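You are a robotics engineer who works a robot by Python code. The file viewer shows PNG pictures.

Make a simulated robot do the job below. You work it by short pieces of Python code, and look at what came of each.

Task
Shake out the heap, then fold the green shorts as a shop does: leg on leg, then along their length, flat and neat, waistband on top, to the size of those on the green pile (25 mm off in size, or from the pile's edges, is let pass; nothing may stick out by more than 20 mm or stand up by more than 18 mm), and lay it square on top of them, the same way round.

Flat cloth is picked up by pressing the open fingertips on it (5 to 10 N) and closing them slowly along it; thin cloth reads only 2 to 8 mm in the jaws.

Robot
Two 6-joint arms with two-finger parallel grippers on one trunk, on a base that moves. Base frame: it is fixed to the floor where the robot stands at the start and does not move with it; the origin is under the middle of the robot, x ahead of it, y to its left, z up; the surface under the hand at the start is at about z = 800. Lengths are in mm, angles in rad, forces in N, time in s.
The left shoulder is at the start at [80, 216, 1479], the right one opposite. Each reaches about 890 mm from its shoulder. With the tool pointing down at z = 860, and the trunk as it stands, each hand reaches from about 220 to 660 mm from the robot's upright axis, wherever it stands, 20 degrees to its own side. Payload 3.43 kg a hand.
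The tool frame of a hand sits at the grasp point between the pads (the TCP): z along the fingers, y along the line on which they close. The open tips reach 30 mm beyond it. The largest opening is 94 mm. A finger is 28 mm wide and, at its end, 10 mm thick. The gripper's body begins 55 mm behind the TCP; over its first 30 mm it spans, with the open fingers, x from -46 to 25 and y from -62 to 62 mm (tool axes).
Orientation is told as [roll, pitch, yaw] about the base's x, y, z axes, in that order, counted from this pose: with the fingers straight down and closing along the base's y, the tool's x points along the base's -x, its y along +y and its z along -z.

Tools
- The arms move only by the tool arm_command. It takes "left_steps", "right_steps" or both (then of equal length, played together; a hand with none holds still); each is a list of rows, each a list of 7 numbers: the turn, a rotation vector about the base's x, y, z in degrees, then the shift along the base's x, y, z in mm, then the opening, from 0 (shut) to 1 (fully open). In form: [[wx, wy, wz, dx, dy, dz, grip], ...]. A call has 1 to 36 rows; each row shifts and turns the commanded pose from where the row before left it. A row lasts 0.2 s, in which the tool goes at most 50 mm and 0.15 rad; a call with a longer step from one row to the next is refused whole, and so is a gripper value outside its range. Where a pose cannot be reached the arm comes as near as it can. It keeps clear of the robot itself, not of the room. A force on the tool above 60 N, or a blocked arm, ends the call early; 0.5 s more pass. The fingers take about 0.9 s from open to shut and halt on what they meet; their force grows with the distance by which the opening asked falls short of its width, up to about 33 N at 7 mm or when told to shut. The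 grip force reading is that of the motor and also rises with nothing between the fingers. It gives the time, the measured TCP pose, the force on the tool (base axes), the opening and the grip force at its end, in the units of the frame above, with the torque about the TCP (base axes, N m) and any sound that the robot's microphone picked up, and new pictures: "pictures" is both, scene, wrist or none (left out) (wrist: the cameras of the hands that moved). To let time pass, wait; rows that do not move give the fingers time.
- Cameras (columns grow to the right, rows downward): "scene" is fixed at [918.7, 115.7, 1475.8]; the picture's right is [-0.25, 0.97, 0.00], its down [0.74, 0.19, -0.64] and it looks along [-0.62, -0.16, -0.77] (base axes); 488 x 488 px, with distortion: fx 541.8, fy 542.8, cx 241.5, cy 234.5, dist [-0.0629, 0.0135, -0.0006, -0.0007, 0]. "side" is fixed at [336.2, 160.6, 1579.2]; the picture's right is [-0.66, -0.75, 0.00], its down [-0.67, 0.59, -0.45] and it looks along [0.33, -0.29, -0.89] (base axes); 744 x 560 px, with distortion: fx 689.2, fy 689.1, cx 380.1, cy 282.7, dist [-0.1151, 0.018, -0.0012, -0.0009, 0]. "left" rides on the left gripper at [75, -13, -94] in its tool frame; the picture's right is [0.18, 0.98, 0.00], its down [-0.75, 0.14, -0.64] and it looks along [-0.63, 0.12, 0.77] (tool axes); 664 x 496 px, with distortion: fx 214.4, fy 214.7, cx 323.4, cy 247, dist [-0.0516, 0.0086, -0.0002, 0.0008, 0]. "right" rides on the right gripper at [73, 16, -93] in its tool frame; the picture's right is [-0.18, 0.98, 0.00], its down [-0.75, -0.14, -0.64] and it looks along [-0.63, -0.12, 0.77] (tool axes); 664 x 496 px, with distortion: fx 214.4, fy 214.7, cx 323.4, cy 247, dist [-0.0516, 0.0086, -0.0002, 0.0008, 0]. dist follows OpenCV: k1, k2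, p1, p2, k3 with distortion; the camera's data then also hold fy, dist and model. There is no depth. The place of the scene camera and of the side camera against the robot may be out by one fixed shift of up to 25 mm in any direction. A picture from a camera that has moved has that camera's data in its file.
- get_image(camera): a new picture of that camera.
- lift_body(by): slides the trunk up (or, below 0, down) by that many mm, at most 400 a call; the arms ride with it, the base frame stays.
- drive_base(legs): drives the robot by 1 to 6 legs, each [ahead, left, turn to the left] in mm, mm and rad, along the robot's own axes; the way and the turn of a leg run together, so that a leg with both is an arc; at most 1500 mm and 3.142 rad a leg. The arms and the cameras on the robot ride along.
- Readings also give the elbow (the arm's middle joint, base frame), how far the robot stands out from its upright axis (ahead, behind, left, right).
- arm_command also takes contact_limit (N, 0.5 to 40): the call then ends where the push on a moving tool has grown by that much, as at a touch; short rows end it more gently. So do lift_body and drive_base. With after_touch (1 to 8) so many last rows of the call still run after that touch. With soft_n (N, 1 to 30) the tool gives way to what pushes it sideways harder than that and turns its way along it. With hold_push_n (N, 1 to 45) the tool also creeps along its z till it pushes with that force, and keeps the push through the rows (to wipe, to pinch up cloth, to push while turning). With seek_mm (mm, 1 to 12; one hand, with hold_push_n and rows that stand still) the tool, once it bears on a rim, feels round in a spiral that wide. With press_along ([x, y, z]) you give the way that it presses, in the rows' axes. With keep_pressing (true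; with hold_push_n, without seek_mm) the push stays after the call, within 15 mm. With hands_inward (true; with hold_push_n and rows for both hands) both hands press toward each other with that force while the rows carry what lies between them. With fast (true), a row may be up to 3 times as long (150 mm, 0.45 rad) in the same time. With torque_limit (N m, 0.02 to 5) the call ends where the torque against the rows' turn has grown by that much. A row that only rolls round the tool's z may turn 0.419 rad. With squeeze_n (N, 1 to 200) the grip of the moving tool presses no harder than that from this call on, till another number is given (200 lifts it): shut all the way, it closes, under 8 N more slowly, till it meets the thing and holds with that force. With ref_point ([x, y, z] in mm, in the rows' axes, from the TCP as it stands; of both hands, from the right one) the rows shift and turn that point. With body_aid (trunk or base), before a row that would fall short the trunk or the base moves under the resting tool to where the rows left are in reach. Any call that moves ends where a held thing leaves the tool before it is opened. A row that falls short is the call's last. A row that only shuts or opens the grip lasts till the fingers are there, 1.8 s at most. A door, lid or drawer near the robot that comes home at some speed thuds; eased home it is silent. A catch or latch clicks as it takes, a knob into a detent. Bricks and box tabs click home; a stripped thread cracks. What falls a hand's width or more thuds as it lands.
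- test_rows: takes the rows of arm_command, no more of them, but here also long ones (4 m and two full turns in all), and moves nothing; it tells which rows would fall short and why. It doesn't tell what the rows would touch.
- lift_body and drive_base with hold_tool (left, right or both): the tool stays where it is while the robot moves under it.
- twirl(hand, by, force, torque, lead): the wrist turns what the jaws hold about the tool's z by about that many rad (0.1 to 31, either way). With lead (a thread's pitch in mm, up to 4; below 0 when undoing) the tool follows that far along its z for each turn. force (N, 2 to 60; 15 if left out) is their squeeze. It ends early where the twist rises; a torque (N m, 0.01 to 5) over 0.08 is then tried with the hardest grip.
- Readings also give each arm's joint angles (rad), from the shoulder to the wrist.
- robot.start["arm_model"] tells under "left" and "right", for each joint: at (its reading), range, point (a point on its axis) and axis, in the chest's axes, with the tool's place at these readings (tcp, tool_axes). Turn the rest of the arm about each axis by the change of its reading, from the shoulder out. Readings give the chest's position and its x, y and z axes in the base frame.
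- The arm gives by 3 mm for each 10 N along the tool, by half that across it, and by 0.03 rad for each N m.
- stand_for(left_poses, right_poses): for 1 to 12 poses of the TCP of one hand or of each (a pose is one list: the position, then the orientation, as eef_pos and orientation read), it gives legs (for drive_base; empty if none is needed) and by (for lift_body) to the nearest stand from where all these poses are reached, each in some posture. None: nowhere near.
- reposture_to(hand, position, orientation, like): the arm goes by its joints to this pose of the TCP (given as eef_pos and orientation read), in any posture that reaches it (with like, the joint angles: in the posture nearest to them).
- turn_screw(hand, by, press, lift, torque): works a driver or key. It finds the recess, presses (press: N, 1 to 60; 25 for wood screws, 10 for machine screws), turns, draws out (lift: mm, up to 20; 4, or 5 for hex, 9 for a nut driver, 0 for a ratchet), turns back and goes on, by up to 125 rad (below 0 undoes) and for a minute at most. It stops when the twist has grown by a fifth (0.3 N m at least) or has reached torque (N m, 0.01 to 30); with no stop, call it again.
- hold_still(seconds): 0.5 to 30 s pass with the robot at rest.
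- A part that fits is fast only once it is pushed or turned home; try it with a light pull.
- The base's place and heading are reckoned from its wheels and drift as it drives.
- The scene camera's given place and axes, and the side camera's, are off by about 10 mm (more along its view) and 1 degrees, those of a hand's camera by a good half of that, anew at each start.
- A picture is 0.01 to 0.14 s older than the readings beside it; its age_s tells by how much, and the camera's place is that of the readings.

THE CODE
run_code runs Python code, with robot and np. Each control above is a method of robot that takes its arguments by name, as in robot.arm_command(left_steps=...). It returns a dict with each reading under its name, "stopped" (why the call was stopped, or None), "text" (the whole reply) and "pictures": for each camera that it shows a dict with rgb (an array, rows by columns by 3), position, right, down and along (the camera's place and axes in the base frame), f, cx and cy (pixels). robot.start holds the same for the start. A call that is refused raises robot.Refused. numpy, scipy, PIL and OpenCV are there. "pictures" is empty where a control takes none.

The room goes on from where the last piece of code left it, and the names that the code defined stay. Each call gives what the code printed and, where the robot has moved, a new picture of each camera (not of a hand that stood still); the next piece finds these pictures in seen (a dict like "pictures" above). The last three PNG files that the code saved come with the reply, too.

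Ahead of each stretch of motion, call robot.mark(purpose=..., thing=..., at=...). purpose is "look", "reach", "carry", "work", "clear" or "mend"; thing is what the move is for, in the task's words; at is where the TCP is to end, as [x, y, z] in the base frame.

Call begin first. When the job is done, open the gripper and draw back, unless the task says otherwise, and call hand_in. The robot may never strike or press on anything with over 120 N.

Request:
begin()

```text
The code runs in /workdir/runs/start0.
clock: 0.0
left_eef_pos: [448.9, 227.7, 1012.4]
left_orientation: [0.0, 0.0, -0.002]
left_force: [0.0, 0.0, 0.0]
left_ft_torque: [0.0, 0.0, 0.0]
left_gripper_width: 93.9
left_grasp_force: 0.1
left_joint angles: [0.031, 0.075, 0.0, 1.922, -0.002, -1.997, -0.033]
left_elbow: [144.0, 218.0, 1120.0]
right_eef_pos: [596.6, -188.6, 1034.3]
right_orientation: [0.0, 0.0, 0.0]
right_force: [0.0, 0.0, 0.0]
right_ft_torque: [0.0, 0.0, 0.0]
right_gripper_width: 93.9
right_grasp_force: 0.0
right_joint angles: [-0.052, 0.49, 0.0, 1.395, 0.0, -1.885, 0.052]
right_elbow: [283.0, -205.0, 1176.0]
trunk travel left (down, up): [-810.0, 30.0]
robot x, y, heading: [0.4, 3.7, 0.003]
stands out: [640.0, 330.0, 300.0, 300.0]
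chest position: [0.4, -0.0, 1478.4]
chest axes: [[1.0, 0.0, -0.0002], [0.0, 1.0, 0.0], [0.0002, 0.0, 1.0]]
at 0 s; pictures: scene, right, left, side
```

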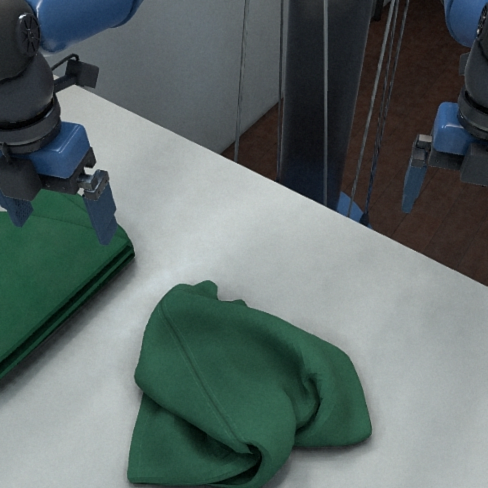

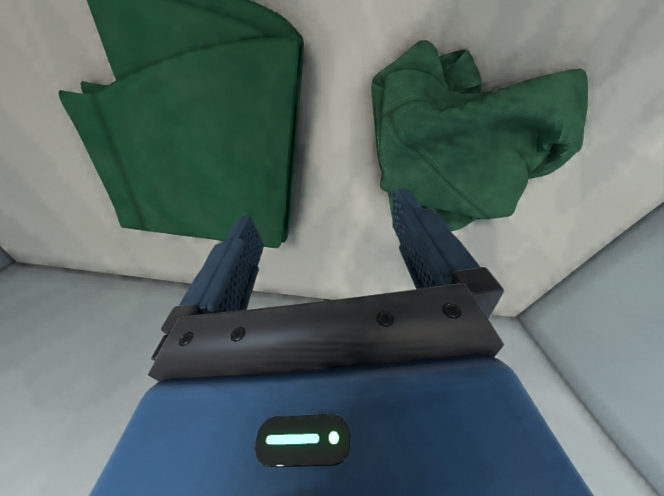

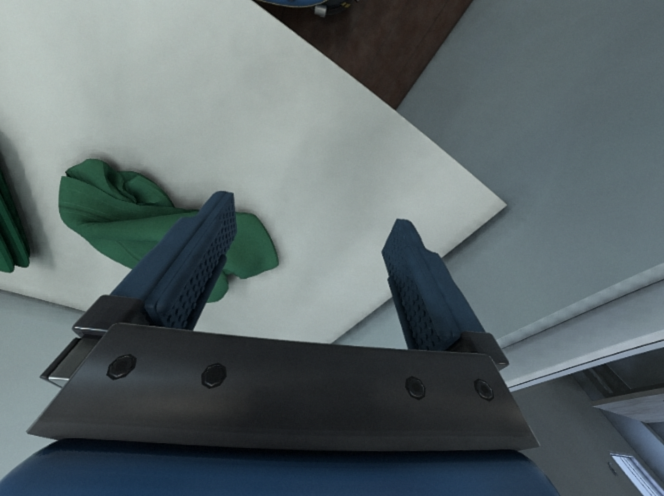

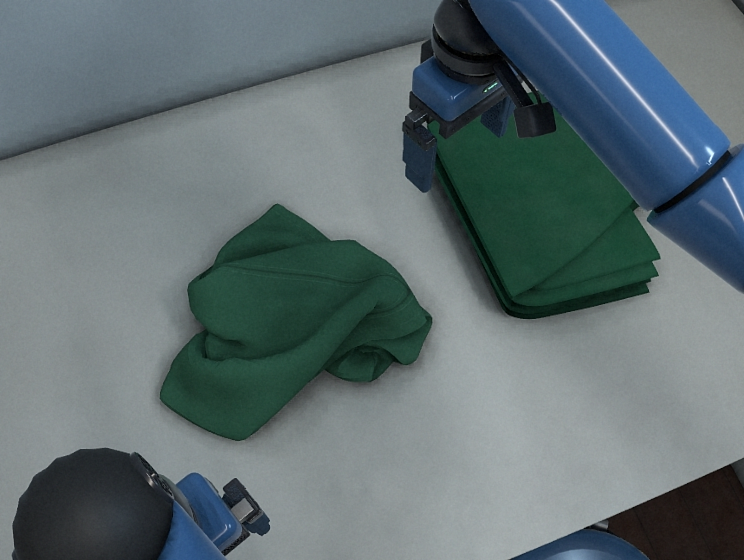

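```python
import cv2, numpy as np, json
from PIL import Image
print(robot.start.keys())
for k,v in robot.start['pictures'].items():
    print(k,{a:(b if a!='rgb' else b.shape) for a,b in v.items()})
print(robot.start['arm_model'])
```

```text
dict_keys(['stopped', 'text', 'clock', 'left_eef_pos', 'left_orientation', 'left_force', 'left_ft_torque', 'left_gripper_width', 'left_grasp_force', 'left_joint angles', 'left_elbow', 'right_eef_pos', 'right_orientation', 'right_force', 'right_ft_torque', 'right_gripper_width', 'right_grasp_force', 'right_joint angles', 'right_elbow', 'trunk travel left (down, up)', 'robot x, y, heading', 'stands out', 'chest position', 'chest axes', 'pictures', 'arm_model'])
scene {'position': array([ 918.7,  115.7, 1475.8]), 'right': array([-0.2528,  0.9675,  0.    ]), 'down': array([ 0.7419,  0.1938, -0.6419]), 'along': array([-0.6211, -0.1623, -0.7668]), 'f': 541.8, 'cx': 241.5, 'cy': 234.5, 'fy': 542.8, 'dist': array([-0.0629,  0.0135, -0.0006, -0.0007,  0.    ]), 'model': 'radial', 'age_s': 0.051, 'rgb': (488, 488, 3)}
right {'position': array([ 523.6, -172.4, 1127.3]), 'right': array([0.1849, 0.9828, 0.0013]), 'down': array([ 0.7527, -0.1424,  0.6429]), 'along': array([ 0.632 , -0.1178, -0.7659]), 'f': 214.4, 'cx': 323.4, 'cy': 247.0, 'fy': 214.7, 'dist': array([-0.0516,  0.0086, -0.0002,  0.0008,  0.    ]), 'model': 'radial', 'age_s': 0.03, 'rgb': (496, 664, 3)}
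left {'position': array([ 374.2,  215.1, 1106.9]), 'right': array([-0.1823,  0.9832,  0.0015]), 'down': array([0.7533, 0.1387, 0.6429]), 'along': array([ 0.6319,  0.1184, -0.766 ]), 'f': 214.4, 'cx': 323.4, 'cy': 247.0, 'fy': 214.7, 'dist': array([-0.0516,  0.0086, -0.0002,  0.0008,  0.    ]), 'model': 'radial', 'age_s': 0.034, 'rgb': (496, 664, 3)}
side {'position': array([ 336.2,  160.6, 1579.2]), 'right': array([-0.6611, -0.7503,  0.    ]), 'down': array([-0.6715,  0.5916, -0.4462]), 'along': array([ 0.3348, -0.295 , -0.8949]), 'f': 689.2, 'cx': 380.1, 'cy': 282.7, 'fy': 689.1, 'dist': array([-0.1151,  0.018 , -0.0012, -0.0009,  0.    ]), 'model': 'radial', 'age_s': 0.053, 'rgb': (560, 744, 3)}
{'left': {'at': [0.03229, 0.07575, 0.0, 1.92161, -0.00087, -1.99683, -0.03368], 'range': [[-1.8675, 1.8675], [-1.15192, 2.16421], [0.0, 0.0], [0.03491, 2.56563], [-2.86234, 2.86234], [-2.00713, 2.00713], [-3.00197, 3.00197]], 'point': [[79.6, 215.6, 102.1], [79.6, 215.6, 0.2], [87.9, 215.9, -108.2], [144.1, 217.7, -358.3], [251.8, 221.2, -350.0], [448.3, 227.5, -260.6], [448.3, 227.6, -330.6]], 'axis': [[-0.0002, 0.0, 1.0], [0.0322, -0.9995, 0.0], [0.0, 0.0, 0.0], [0.0322, -0.9995, 0.0], [-0.9098, -0.0294, -0.4141], [0.0326, -0.9995, -0.0008], [-0.0009, -0.0009, 1.0]], 'slides': [False, False, False, False, False, False, False], 'tcp': [448.5, 227.7, -465.6], 'tool_axes': [[-1.0, 0.0011, -0.0009], [0.0011, 1.0, 0.0009], [0.0009, 0.0009, -1.0]]}, 'right': {'at': [-0.05201, 0.49114, 0.0, 1.39452, 0.00052, -1.88496, 0.05149], 'range': [[-1.8675, 1.8675], [-1.15192, 2.16421], [0.0, 0.0], [0.03491, 2.56563], [-2.86234, 2.86234], [-2.00713, 2.00713], [-3.00197, 3.00197]], 'point': [[79.6, -215.6, 102.1], [79.6, -215.6, 0.2], [130.9, -213.0, -95.6], [283.0, -205.0, -301.9], [391.0, -199.4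, -305.6], [596.0, -188.7, -238.7], [596.0, -188.7, -308.7]], 'axis': [[0.0002, 0.0, -1.0], [0.052, -0.9986, 0.0], [0.0, 0.0, 0.0], [0.052, -0.9986, 0.0], [0.9495, 0.0495, 0.3099], [0.0522, -0.9986, -0.0005], [0.0008, 0.0006, -1.0]], 'slides': [False, False, False, False, False, False, False], 'tcp': [596.2, -188.6, -443.7], 'tool_axes': [[-1.0, -0.0007, -0.0008], [-0.0007, 1.0, 0.0006], [0.0008, 0.0006, -1.0]]}}
at 0 s; pictures: none, as the robot has not moved
```

```python
def proj(c,P):
    P=np.asarray(P,float); d=P-c['position']
    x=d@c['right']; y=d@c['down']; z=d@c['along']
    z=np.where(z<1,np.nan,z)
    x=x/z;y=y/z
    k1,k2,p1,p2,k3=c['dist']; r2=x*x+y*y
    s=1+k1*r2+k2*r2*r2+k3*r2**3
    xd=x*s+2*p1*x*y+p2*(r2+2*x*x); yd=y*s+p1*(r2+2*y*y)+2*p2*x*y
    return np.stack([c['f']*xd+c['cx'],c['fy']*yd+c['cy']],-1)
def ray(c,u,v):
    K=np.array([[c['f'],0,c['cx']],[0,c['fy'],c['cy']],[0,0,1]])
    p=cv2.undistortPointsIter(np.array([[[u,v]]],float),K,np.array(c['dist'],float),None,None,(3,100,1e-9))[0,0]
    d=p[0]*c['right']+p[1]*c['down']+c['along']
    return d/np.linalg.norm(d)
def unp(c,u,v,z=800):
    d=ray(c,u,v); t=(z-c['position'][2])/d[2]
    return c['position']+t*d
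def tri(obs):
    A=np.zeros((3,3));b=np.zeros(3)
    for c,u,v in obs:
        d=ray(c,u,v);M=np.eye(3)-np.outer(d,d);A+=M;b+=M@c['position']
    P=np.linalg.solve(A,b)
    return P,[np.linalg.norm(np.cross(P-c['position'],ray(c,u,v))) for c,u,v in obs]
def ortho(c,z=800,xr=(200,1000),yr=(-650,600),s=0.8,grid=True,gain=1.0):
    # up = +x, left=+y
    xs=np.arange(xr[1],xr[0],-1/s); ys=np.arange(yr[1],yr[0],-1/s)
    X,Y=np.meshgrid(xs,ys,indexing='ij')
    uv=proj(c,np.stack([X,Y,np.full_like(X,z)],-1)); uv=np.nan_to_num(uv,nan=-10).astype(np.float32)
    im=cv2.remap(c['rgb'],uv[...,0],uv[...,1],cv2.INTER_CUBIC)
    if gain!=1: im=np.clip(im.astype(float)*gain,0,255).astype(np.uint8)
    im=np.ascontiguousarray(im)
    if grid:
        ov=im.copy()
        for x in range(int(np.ceil(xr[0]/100))*100,int(xr[1])+1,100):
            r=int((xr[1]-x)*s); cv2.line(ov,(0,r),(im.shape[1],r),(255,255,0),1); cv2.putText(im,str(x),(2,r-2),0,0.4,(255,60,60),1);cv2.putText(ov,str(x),(2,r-2),0,0.4,(255,60,60),1)
        for y in range(int(np.ceil(yr[0]/100))*100,int(yr[1])+1,100):
            q=int((yr[1]-y)*s); cv2.line(ov,(q,0),(q,im.shape[0]),(255,255,0),1); cv2.putText(im,str(y),(q+2,12),0,0.4,(255,60,60),1);cv2.putText(ov,str(y),(q+2,12),0,0.4,(255,60,60),1)
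        im=cv2.addWeighted(im,0.7,ov,0.3,0)
    return im
def save(im,n): Image.fromarray(im).save(n)
P0=robot.start['pictures']
save(ortho(P0['side']),'a.png'); save(ortho(P0['right']),'b.png'); save(ortho(P0['left']),'c.png')
```

```text
at 0 s; pictures: a.png, b.png, c.png
```

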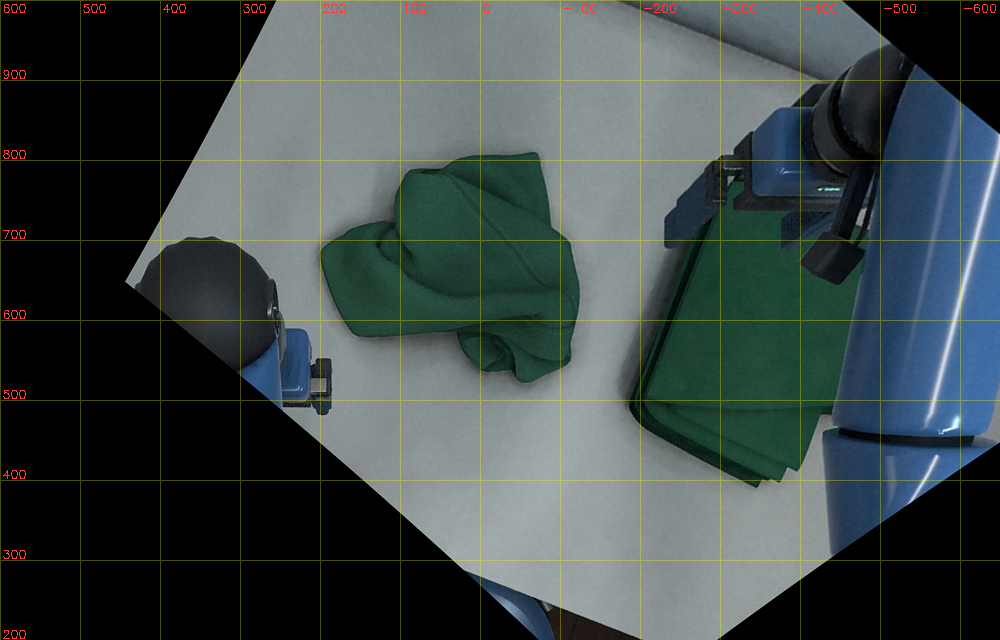

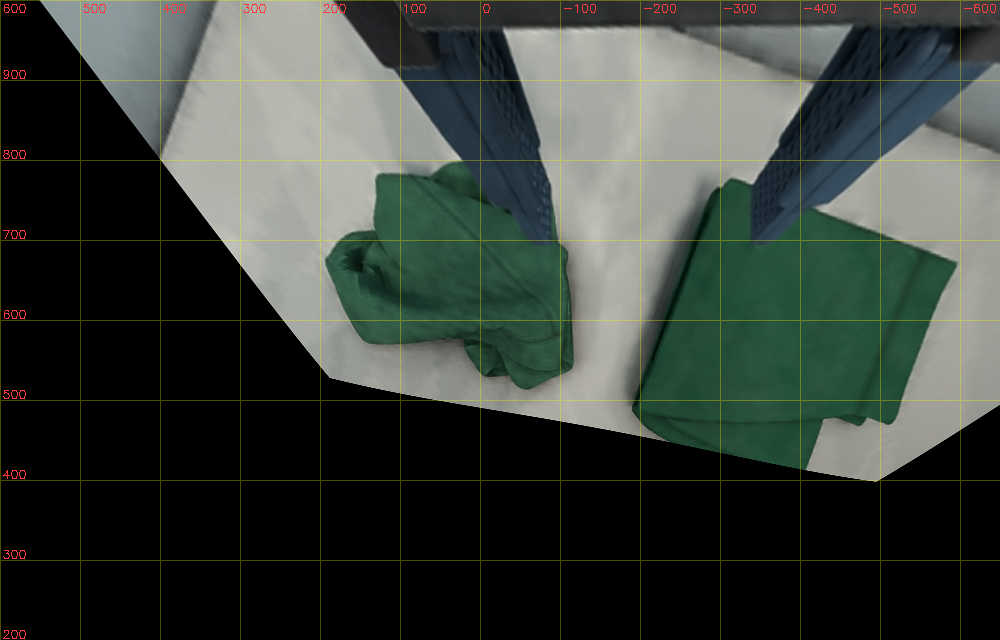

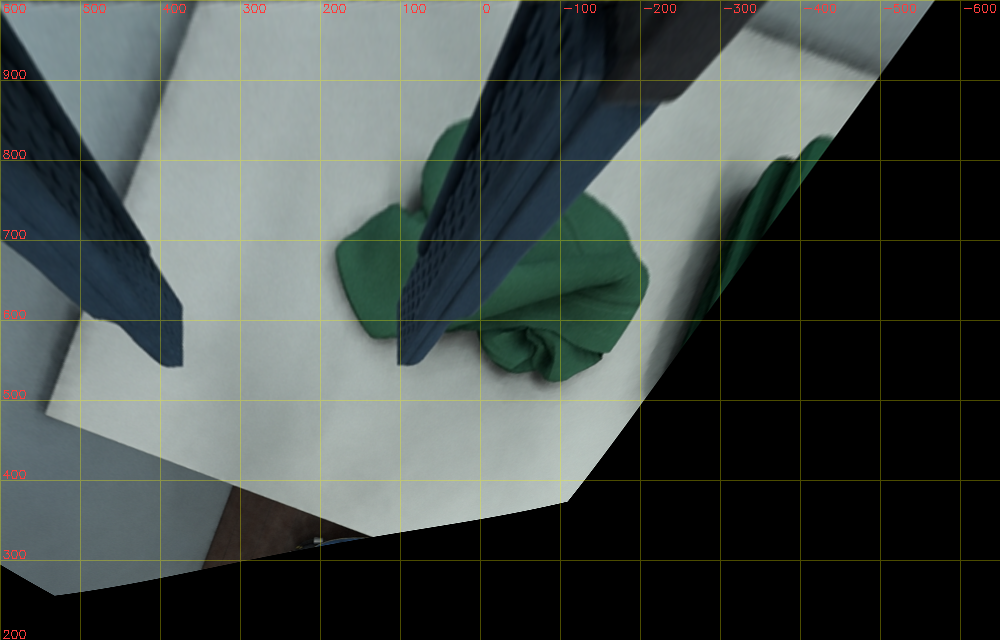

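```python
def crop(c,x0,y0,x1,y1,s=3,gam=0.7):
    im=c['rgb'][y0:y1,x0:x1].astype(np.float32)/255
    im=cv2.resize(im,None,fx=s,fy=s,interpolation=cv2.INTER_CUBIC)
    return (np.clip(im,0,1)**gam*255).astype(np.uint8)
def enh(im,lo=20,hi=130):
    g=im[...,1].astype(np.float32)
    g=np.clip((g-lo)/(hi-lo),0,1)
    return (g*255).astype(np.uint8)
save(enh(crop(P0['side'],140,180,460,460,3.2,1)),'a.png')
save(enh(crop(P0['scene'],110,260,400,488,3.5,1)),'b.png')
save(enh(crop(P0['right'],40,0,610,270,2.2,1)),'c.png')
```

```text
at 0 s; pictures: a.png, b.png, c.png
```

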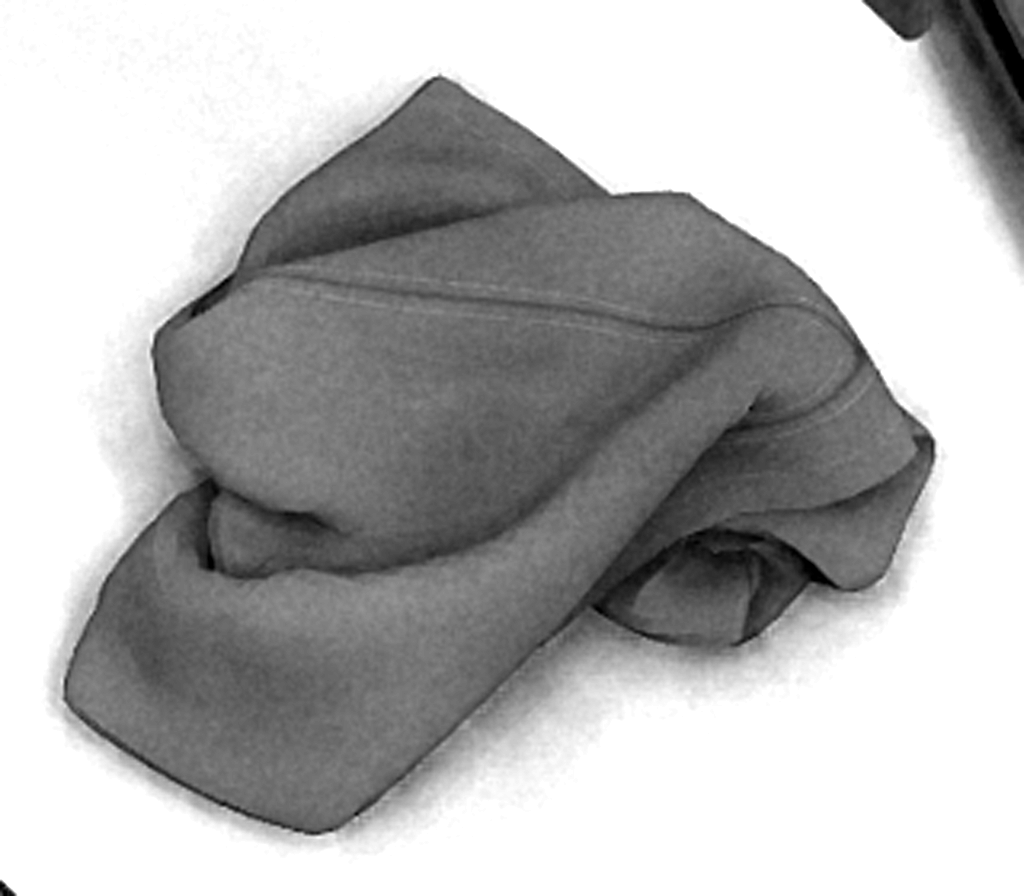

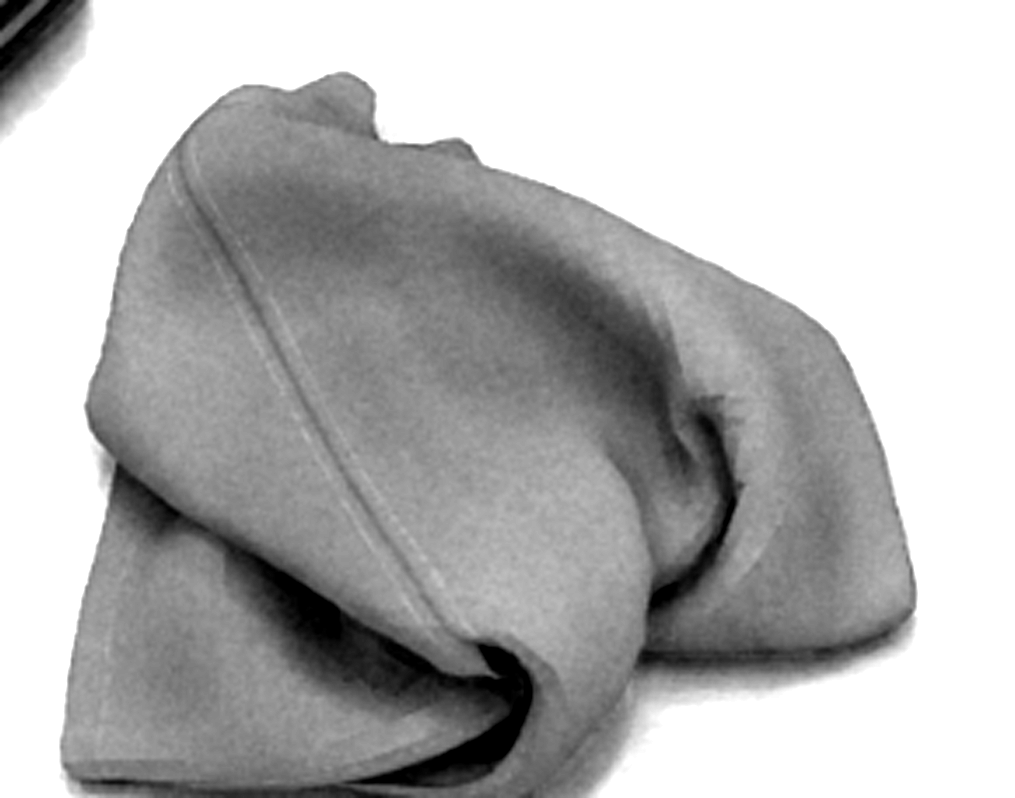

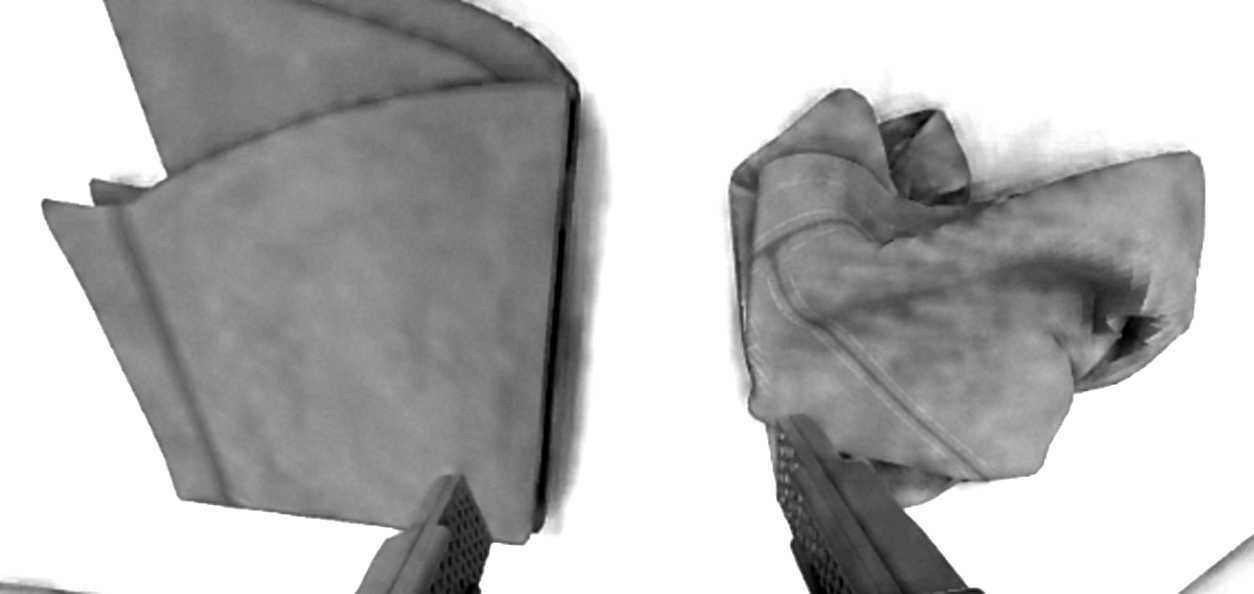

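```python
def avgimg(cam,n=4):
    L=[robot.get_image(camera=cam) for i in range(n)]
    L=[l['pictures'][cam] if 'pictures' in l else l for l in L]
    c=dict(L[-1]); c['rgb']=np.mean([l['rgb'].astype(np.float32) for l in L],0).round().astype(np.uint8)
    print(cam,'diff',np.abs(L[0]['rgb'].astype(int)-L[1]['rgb']).mean())
    return c
A0={k:avgimg(k) for k in ['side','scene','right','left']}
def zoom(c,x0,y0,x1,y1,s,lo=15,hi=110,tick=20):
    g=enh(crop(c,x0,y0,x1,y1,s,1),lo,hi); im=np.ascontiguousarray(np.stack([g]*3,-1))
    for x in range(int(np.ceil(x0/tick))*tick,x1,tick):
        q=int((x-x0+0.5)*s); cv2.line(im,(q,0),(q,8),(255,0,0),1); cv2.putText(im,str(x),(q-12,20),0,0.4,(255,0,0),1)
    for y in range(int(np.ceil(y0/tick))*tick,y1,tick):
        q=int((y-y0+0.5)*s); cv2.line(im,(0,q),(8,q),(255,0,0),1); cv2.putText(im,str(y),(10,q+4),0,0.4,(255,0,0),1)
    return im
save(zoom(A0['side'],300,260,450,400,6),'a.png')
save(zoom(A0['right'],360,30,520,150,6),'b.png')
save(zoom(A0['left'],45,145,215,275,6),'c.png')
```

```text
side diff 1.9153873847926268
scene diff 1.9774856109468781
right diff 2.0646831276719784
left diff 1.0967822904521312
at 0 s; pictures: a.png, b.png, c.png
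```

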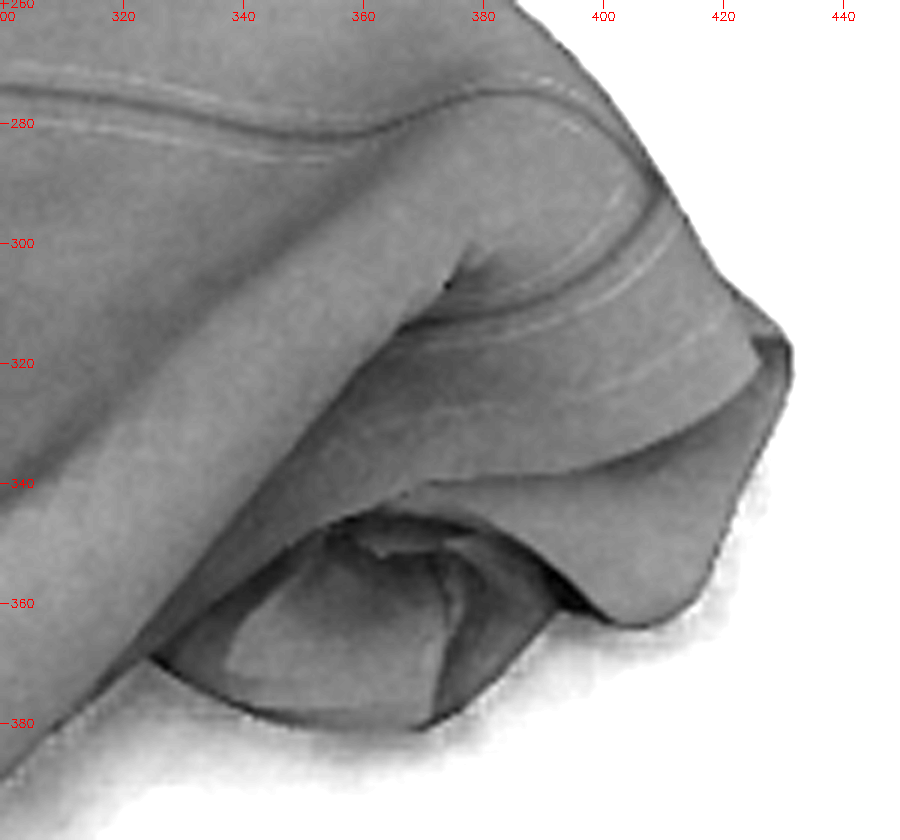

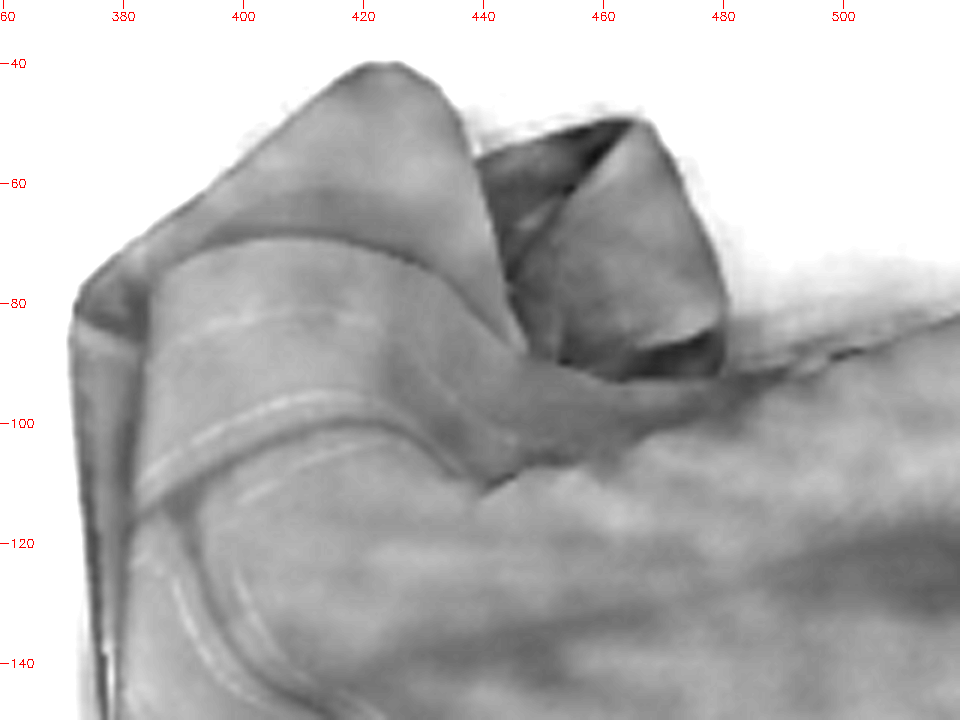

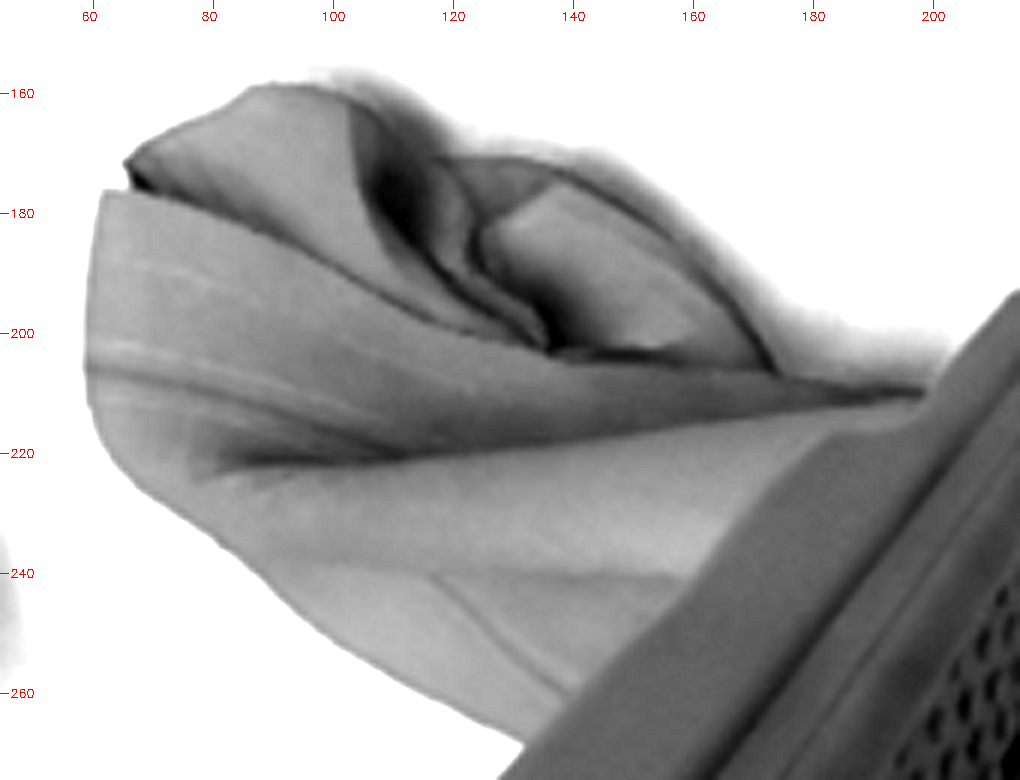

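```python
S,C,R,L=A0['side'],A0['scene'],A0['right'],A0['left']
print('T',tri([(R,390,115),(S,409,292)]))
print('wb edge',tri([(R,384,77),(S,425,322),(L,62,177)]))
print('flap',tri([(R,424,40),(S,408,364),(L,92,158)]))
print('hem corner',tri([(S,277,204),(C,128,481)]))
print('corner left',tri([(S,243,440),(R,584,70)]))
save(zoom(S,420,80,680,330,4,5,90),'a.png')
save(zoom(R,50,0,320,260,4,5,110),'b.png')
save(zoom(C,0,180,150,390,5,5,110),'c.png')
```

```text
T (array([ 579.28264867, -101.67995083,  838.10985026]), [np.float64(2.005663130525591), np.float64(2.005663130525545)])
wb edge (array([ 538.3773144 , -101.9168967 ,  839.18197715]), [np.float64(6.69317277871507), np.float64(12.703775836074138), np.float64(7.972800562906855)])
flap (array([513.39388252, -57.05587762, 827.53232279]), [np.float64(6.953308646019495), np.float64(15.287330758954987), np.float64(11.251290072491736)])
hem corner (array([783.68448077, -54.85524077, 839.52385539]), [np.float64(3.6904833805985384), np.float64(3.6904833805985224)])
corner left (array([578.79269785, 154.04069478, 792.37670191]), [np.float64(3.7918604735905963), np.float64(3.791860473590545)])
at 0 s; pictures: a.png, b.png, c.png
```

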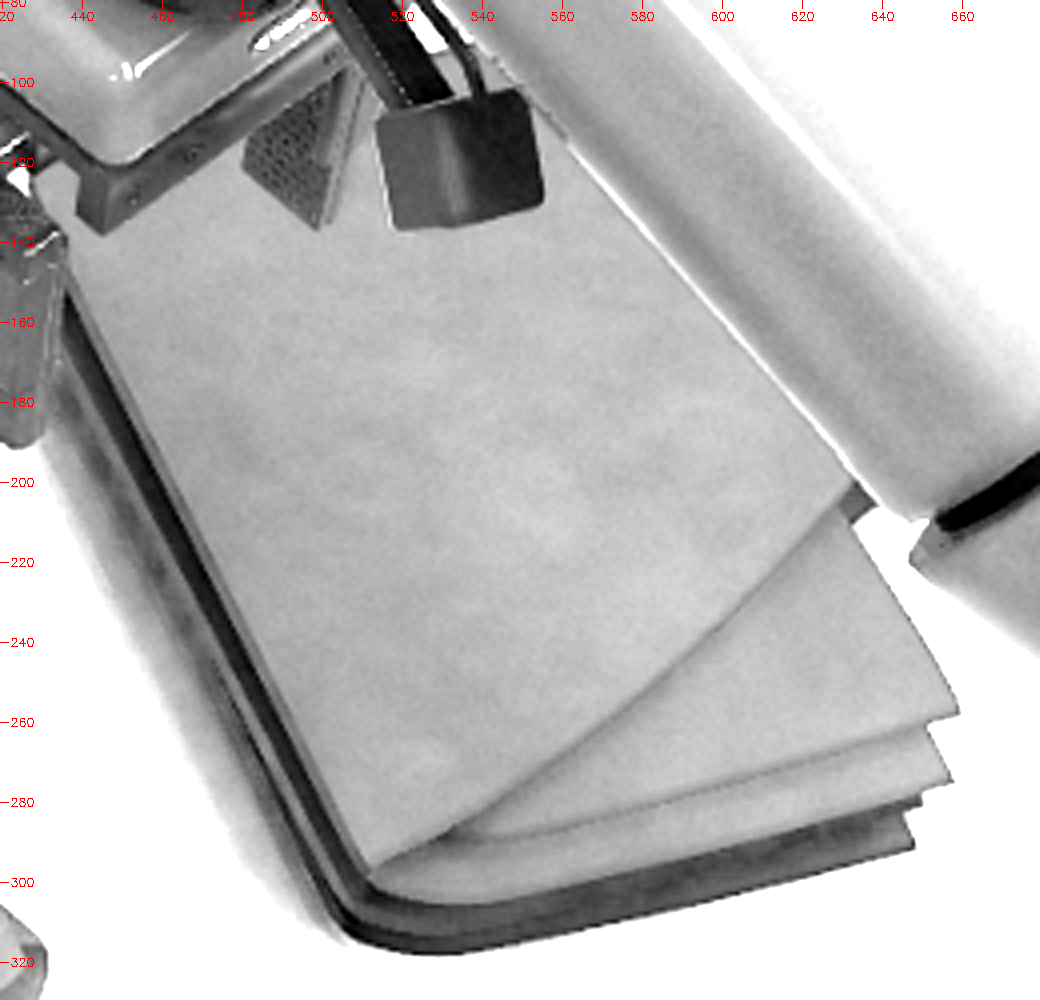

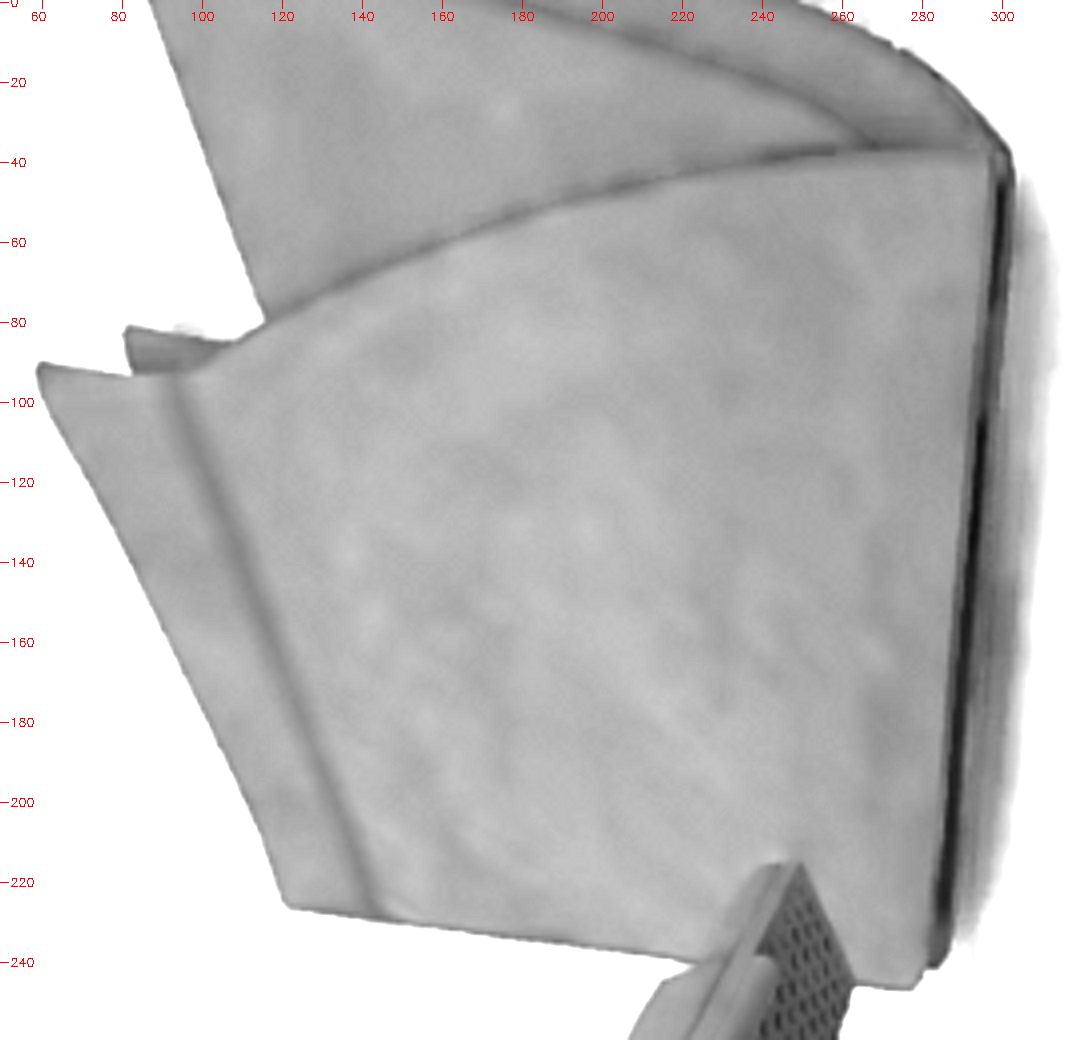

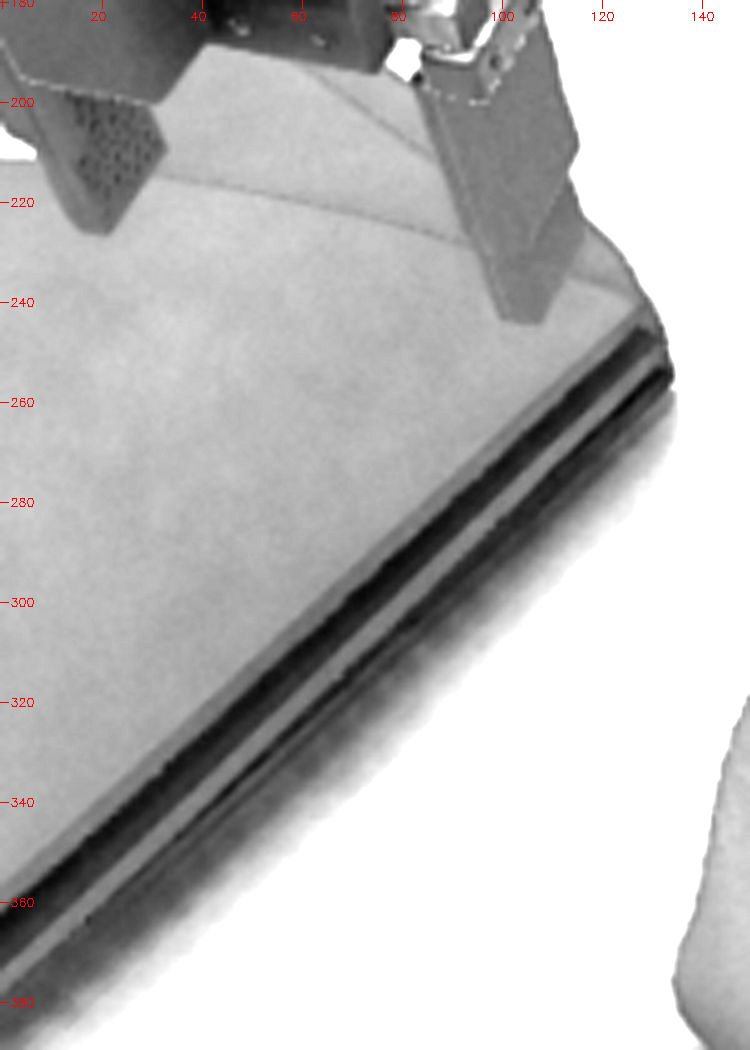

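```python
print('pile near fold corner',tri([(R,297,37),(S,512,298),(C,128,241)]))
print('RS',tri([(R,297,37),(S,512,298)]),'RC',tri([(R,297,37),(C,128,241)]))
print('notch',tri([(R,116,80),(S,628,207)]))
for z in (830,840,850):
    print(z,[unp(R,*p,z).round()[:2].tolist() for p in [(297,37),(278,246),(121,226),(59,91),(116,80),(88,0)]], [unp(S,*p,z).round()[:2].tolist() for p in [(512,298),(659,257),(657,274)]])
print('front edge L',[unp(L,*p).round() for p in [(507,207),(400,112),(254,2)]])
print('front edge S',[unp(S,*p).round() for p in [(510,558),(743,457)]])
print('front edge C',[unp(C,*p).round() for p in [(80,86),(280,185),(487,288)]])
print('far S',[unp(S,*p).round() for p in [(0,160),(200,102),(420,42)]])
print('far R',[unp(R,*p).round() for p in [(18,263),(300,297),(517,317)]])
print('left R',[unp(R,*p).round() for p in [(663,203),(517,317)]],'L',[unp(L,*p).round() for p in [(507,207),(333,342)]])
print('right R',[unp(R,*p).round() for p in [(0,247),(18,263)]])
```

```text
pile near fold corner (array([ 487.25669146, -178.49509252,  866.63009603]), [np.float64(13.787591776858296), np.float64(3.3623154610273347), np.float64(11.850025907014489)])
RS (array([ 492.41713155, -191.06277341,  836.23110538]), [np.float64(2.6518786162849635), np.float64(2.651878616284903)]) RC (array([ 486.97162286, -179.88658328,  867.97866186]), [np.float64(12.736674312522139), np.float64(12.736674312522094)])
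notch (array([ 482.7706357 , -395.0970465 ,  841.43362982]), [np.float64(0.6693990982321467), np.float64(0.669399098232326)])
830 [[490.0, -193.0], [751.0, -298.0], [657.0, -556.0], [475.0, -481.0], [481.0, -405.0], [424.0, -383.0]] [[496.0, -192.0], [411.0, -375.0], [397.0, -353.0]]
840 [[491.0, -192.0], [744.0, -294.0], [652.0, -543.0], [477.0, -470.0], [483.0, -397.0], [427.0, -376.0]] [[494.0, -187.0], [410.0, -368.0], [396.0, -347.0]]
850 [[492.0, -192.0], [736.0, -290.0], [648.0, -530.0], [479.0, -460.0], [484.0, -389.0], [430.0, -369.0]] [[491.0, -183.0], [409.0, -360.0], [395.0, -340.0]]
front edge L [array([486., 548., 800.]), array([395., 316., 800.]), array([331., 138., 800.])]
front edge S [array([287.,  18., 800.]), array([ 177., -263.,  800.])]
front edge C [array([  59., -465.,  800.]), array([244.,  10., 800.]), array([380., 361., 800.])]
far S [array([1139.,  185.,  800.]), array([1028.,  -94.,  800.]), array([ 900., -419.,  800.])]
far R [array([ 710., -926.,  800.]), array([ 942., -310.,  800.]), array([1161.,  283.,  800.])]
left R [array([806., 403., 800.]), array([1161.,  283.,  800.])] L [array([486., 548., 800.]), array([990., 359., 800.])]
right R [array([ 664., -910.,  800.]), array([ 710., -926.,  800.])]
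at 0 s; pictures: none, as the robot has not moved
```

```python
from scipy.spatial.transform import Rotation as Rot
R0=np.diag([-1.,1,-1])
def Rof(o): return Rot.from_euler('xyz',o).as_matrix()@R0
st=dict(robot.start)
def pose(h,s=None):
    s=s or st
    return np.array(s[h+'_eef_pos'],float),Rof(s[h+'_orientation'])
def drawtips(c,s,x0,y0,x1,y1,sc,hands=('left','right')):
    im=np.ascontiguousarray(crop(c,x0,y0,x1,y1,sc,0.6))
    for h in hands:
        p,Rm=pose(h,s); w=s[h+'_gripper_width']/2
        for sg in (1,-1):
            pts=np.array([[a,sg*b,30] for a,b in [(-14,w),(14,w),(14,w+10),(-14,w+10)]])@Rm.T+p
            uv=proj(c,pts)
            if np.isnan(uv).any(): continue
            q=((uv-[x0,y0]+0.5)*sc).astype(np.int32)
            cv2.polylines(im,[q],True,(255,0,0),1)
    for x in range(int(np.ceil(x0/20))*20,x1,20):
        q=int((x-x0+0.5)*sc); cv2.line(im,(q,0),(q,8),(255,255,0),1); cv2.putText(im,str(x),(q-12,20),0,0.4,(255,255,0),1)
    for y in range(int(np.ceil(y0/20))*20,y1,20):
        q=int((y-y0+0.5)*sc); cv2.line(im,(0,q),(8,q),(255,255,0),1); cv2.putText(im,str(y),(10,q+4),0,0.4,(255,255,0),1)
    return im
save(drawtips(C,st,0,130,488,300,2.6),'a.png')
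save(drawtips(S,st,380,80,560,220,5),'b.png')
save(np.vstack([drawtips(R,st,180,160,480,320,3,('right',)),drawtips(L,st,180,160,480,320,3,('left',))]),'c.png')
```

```text
at 0 s; pictures: a.png, b.png, c.png
```

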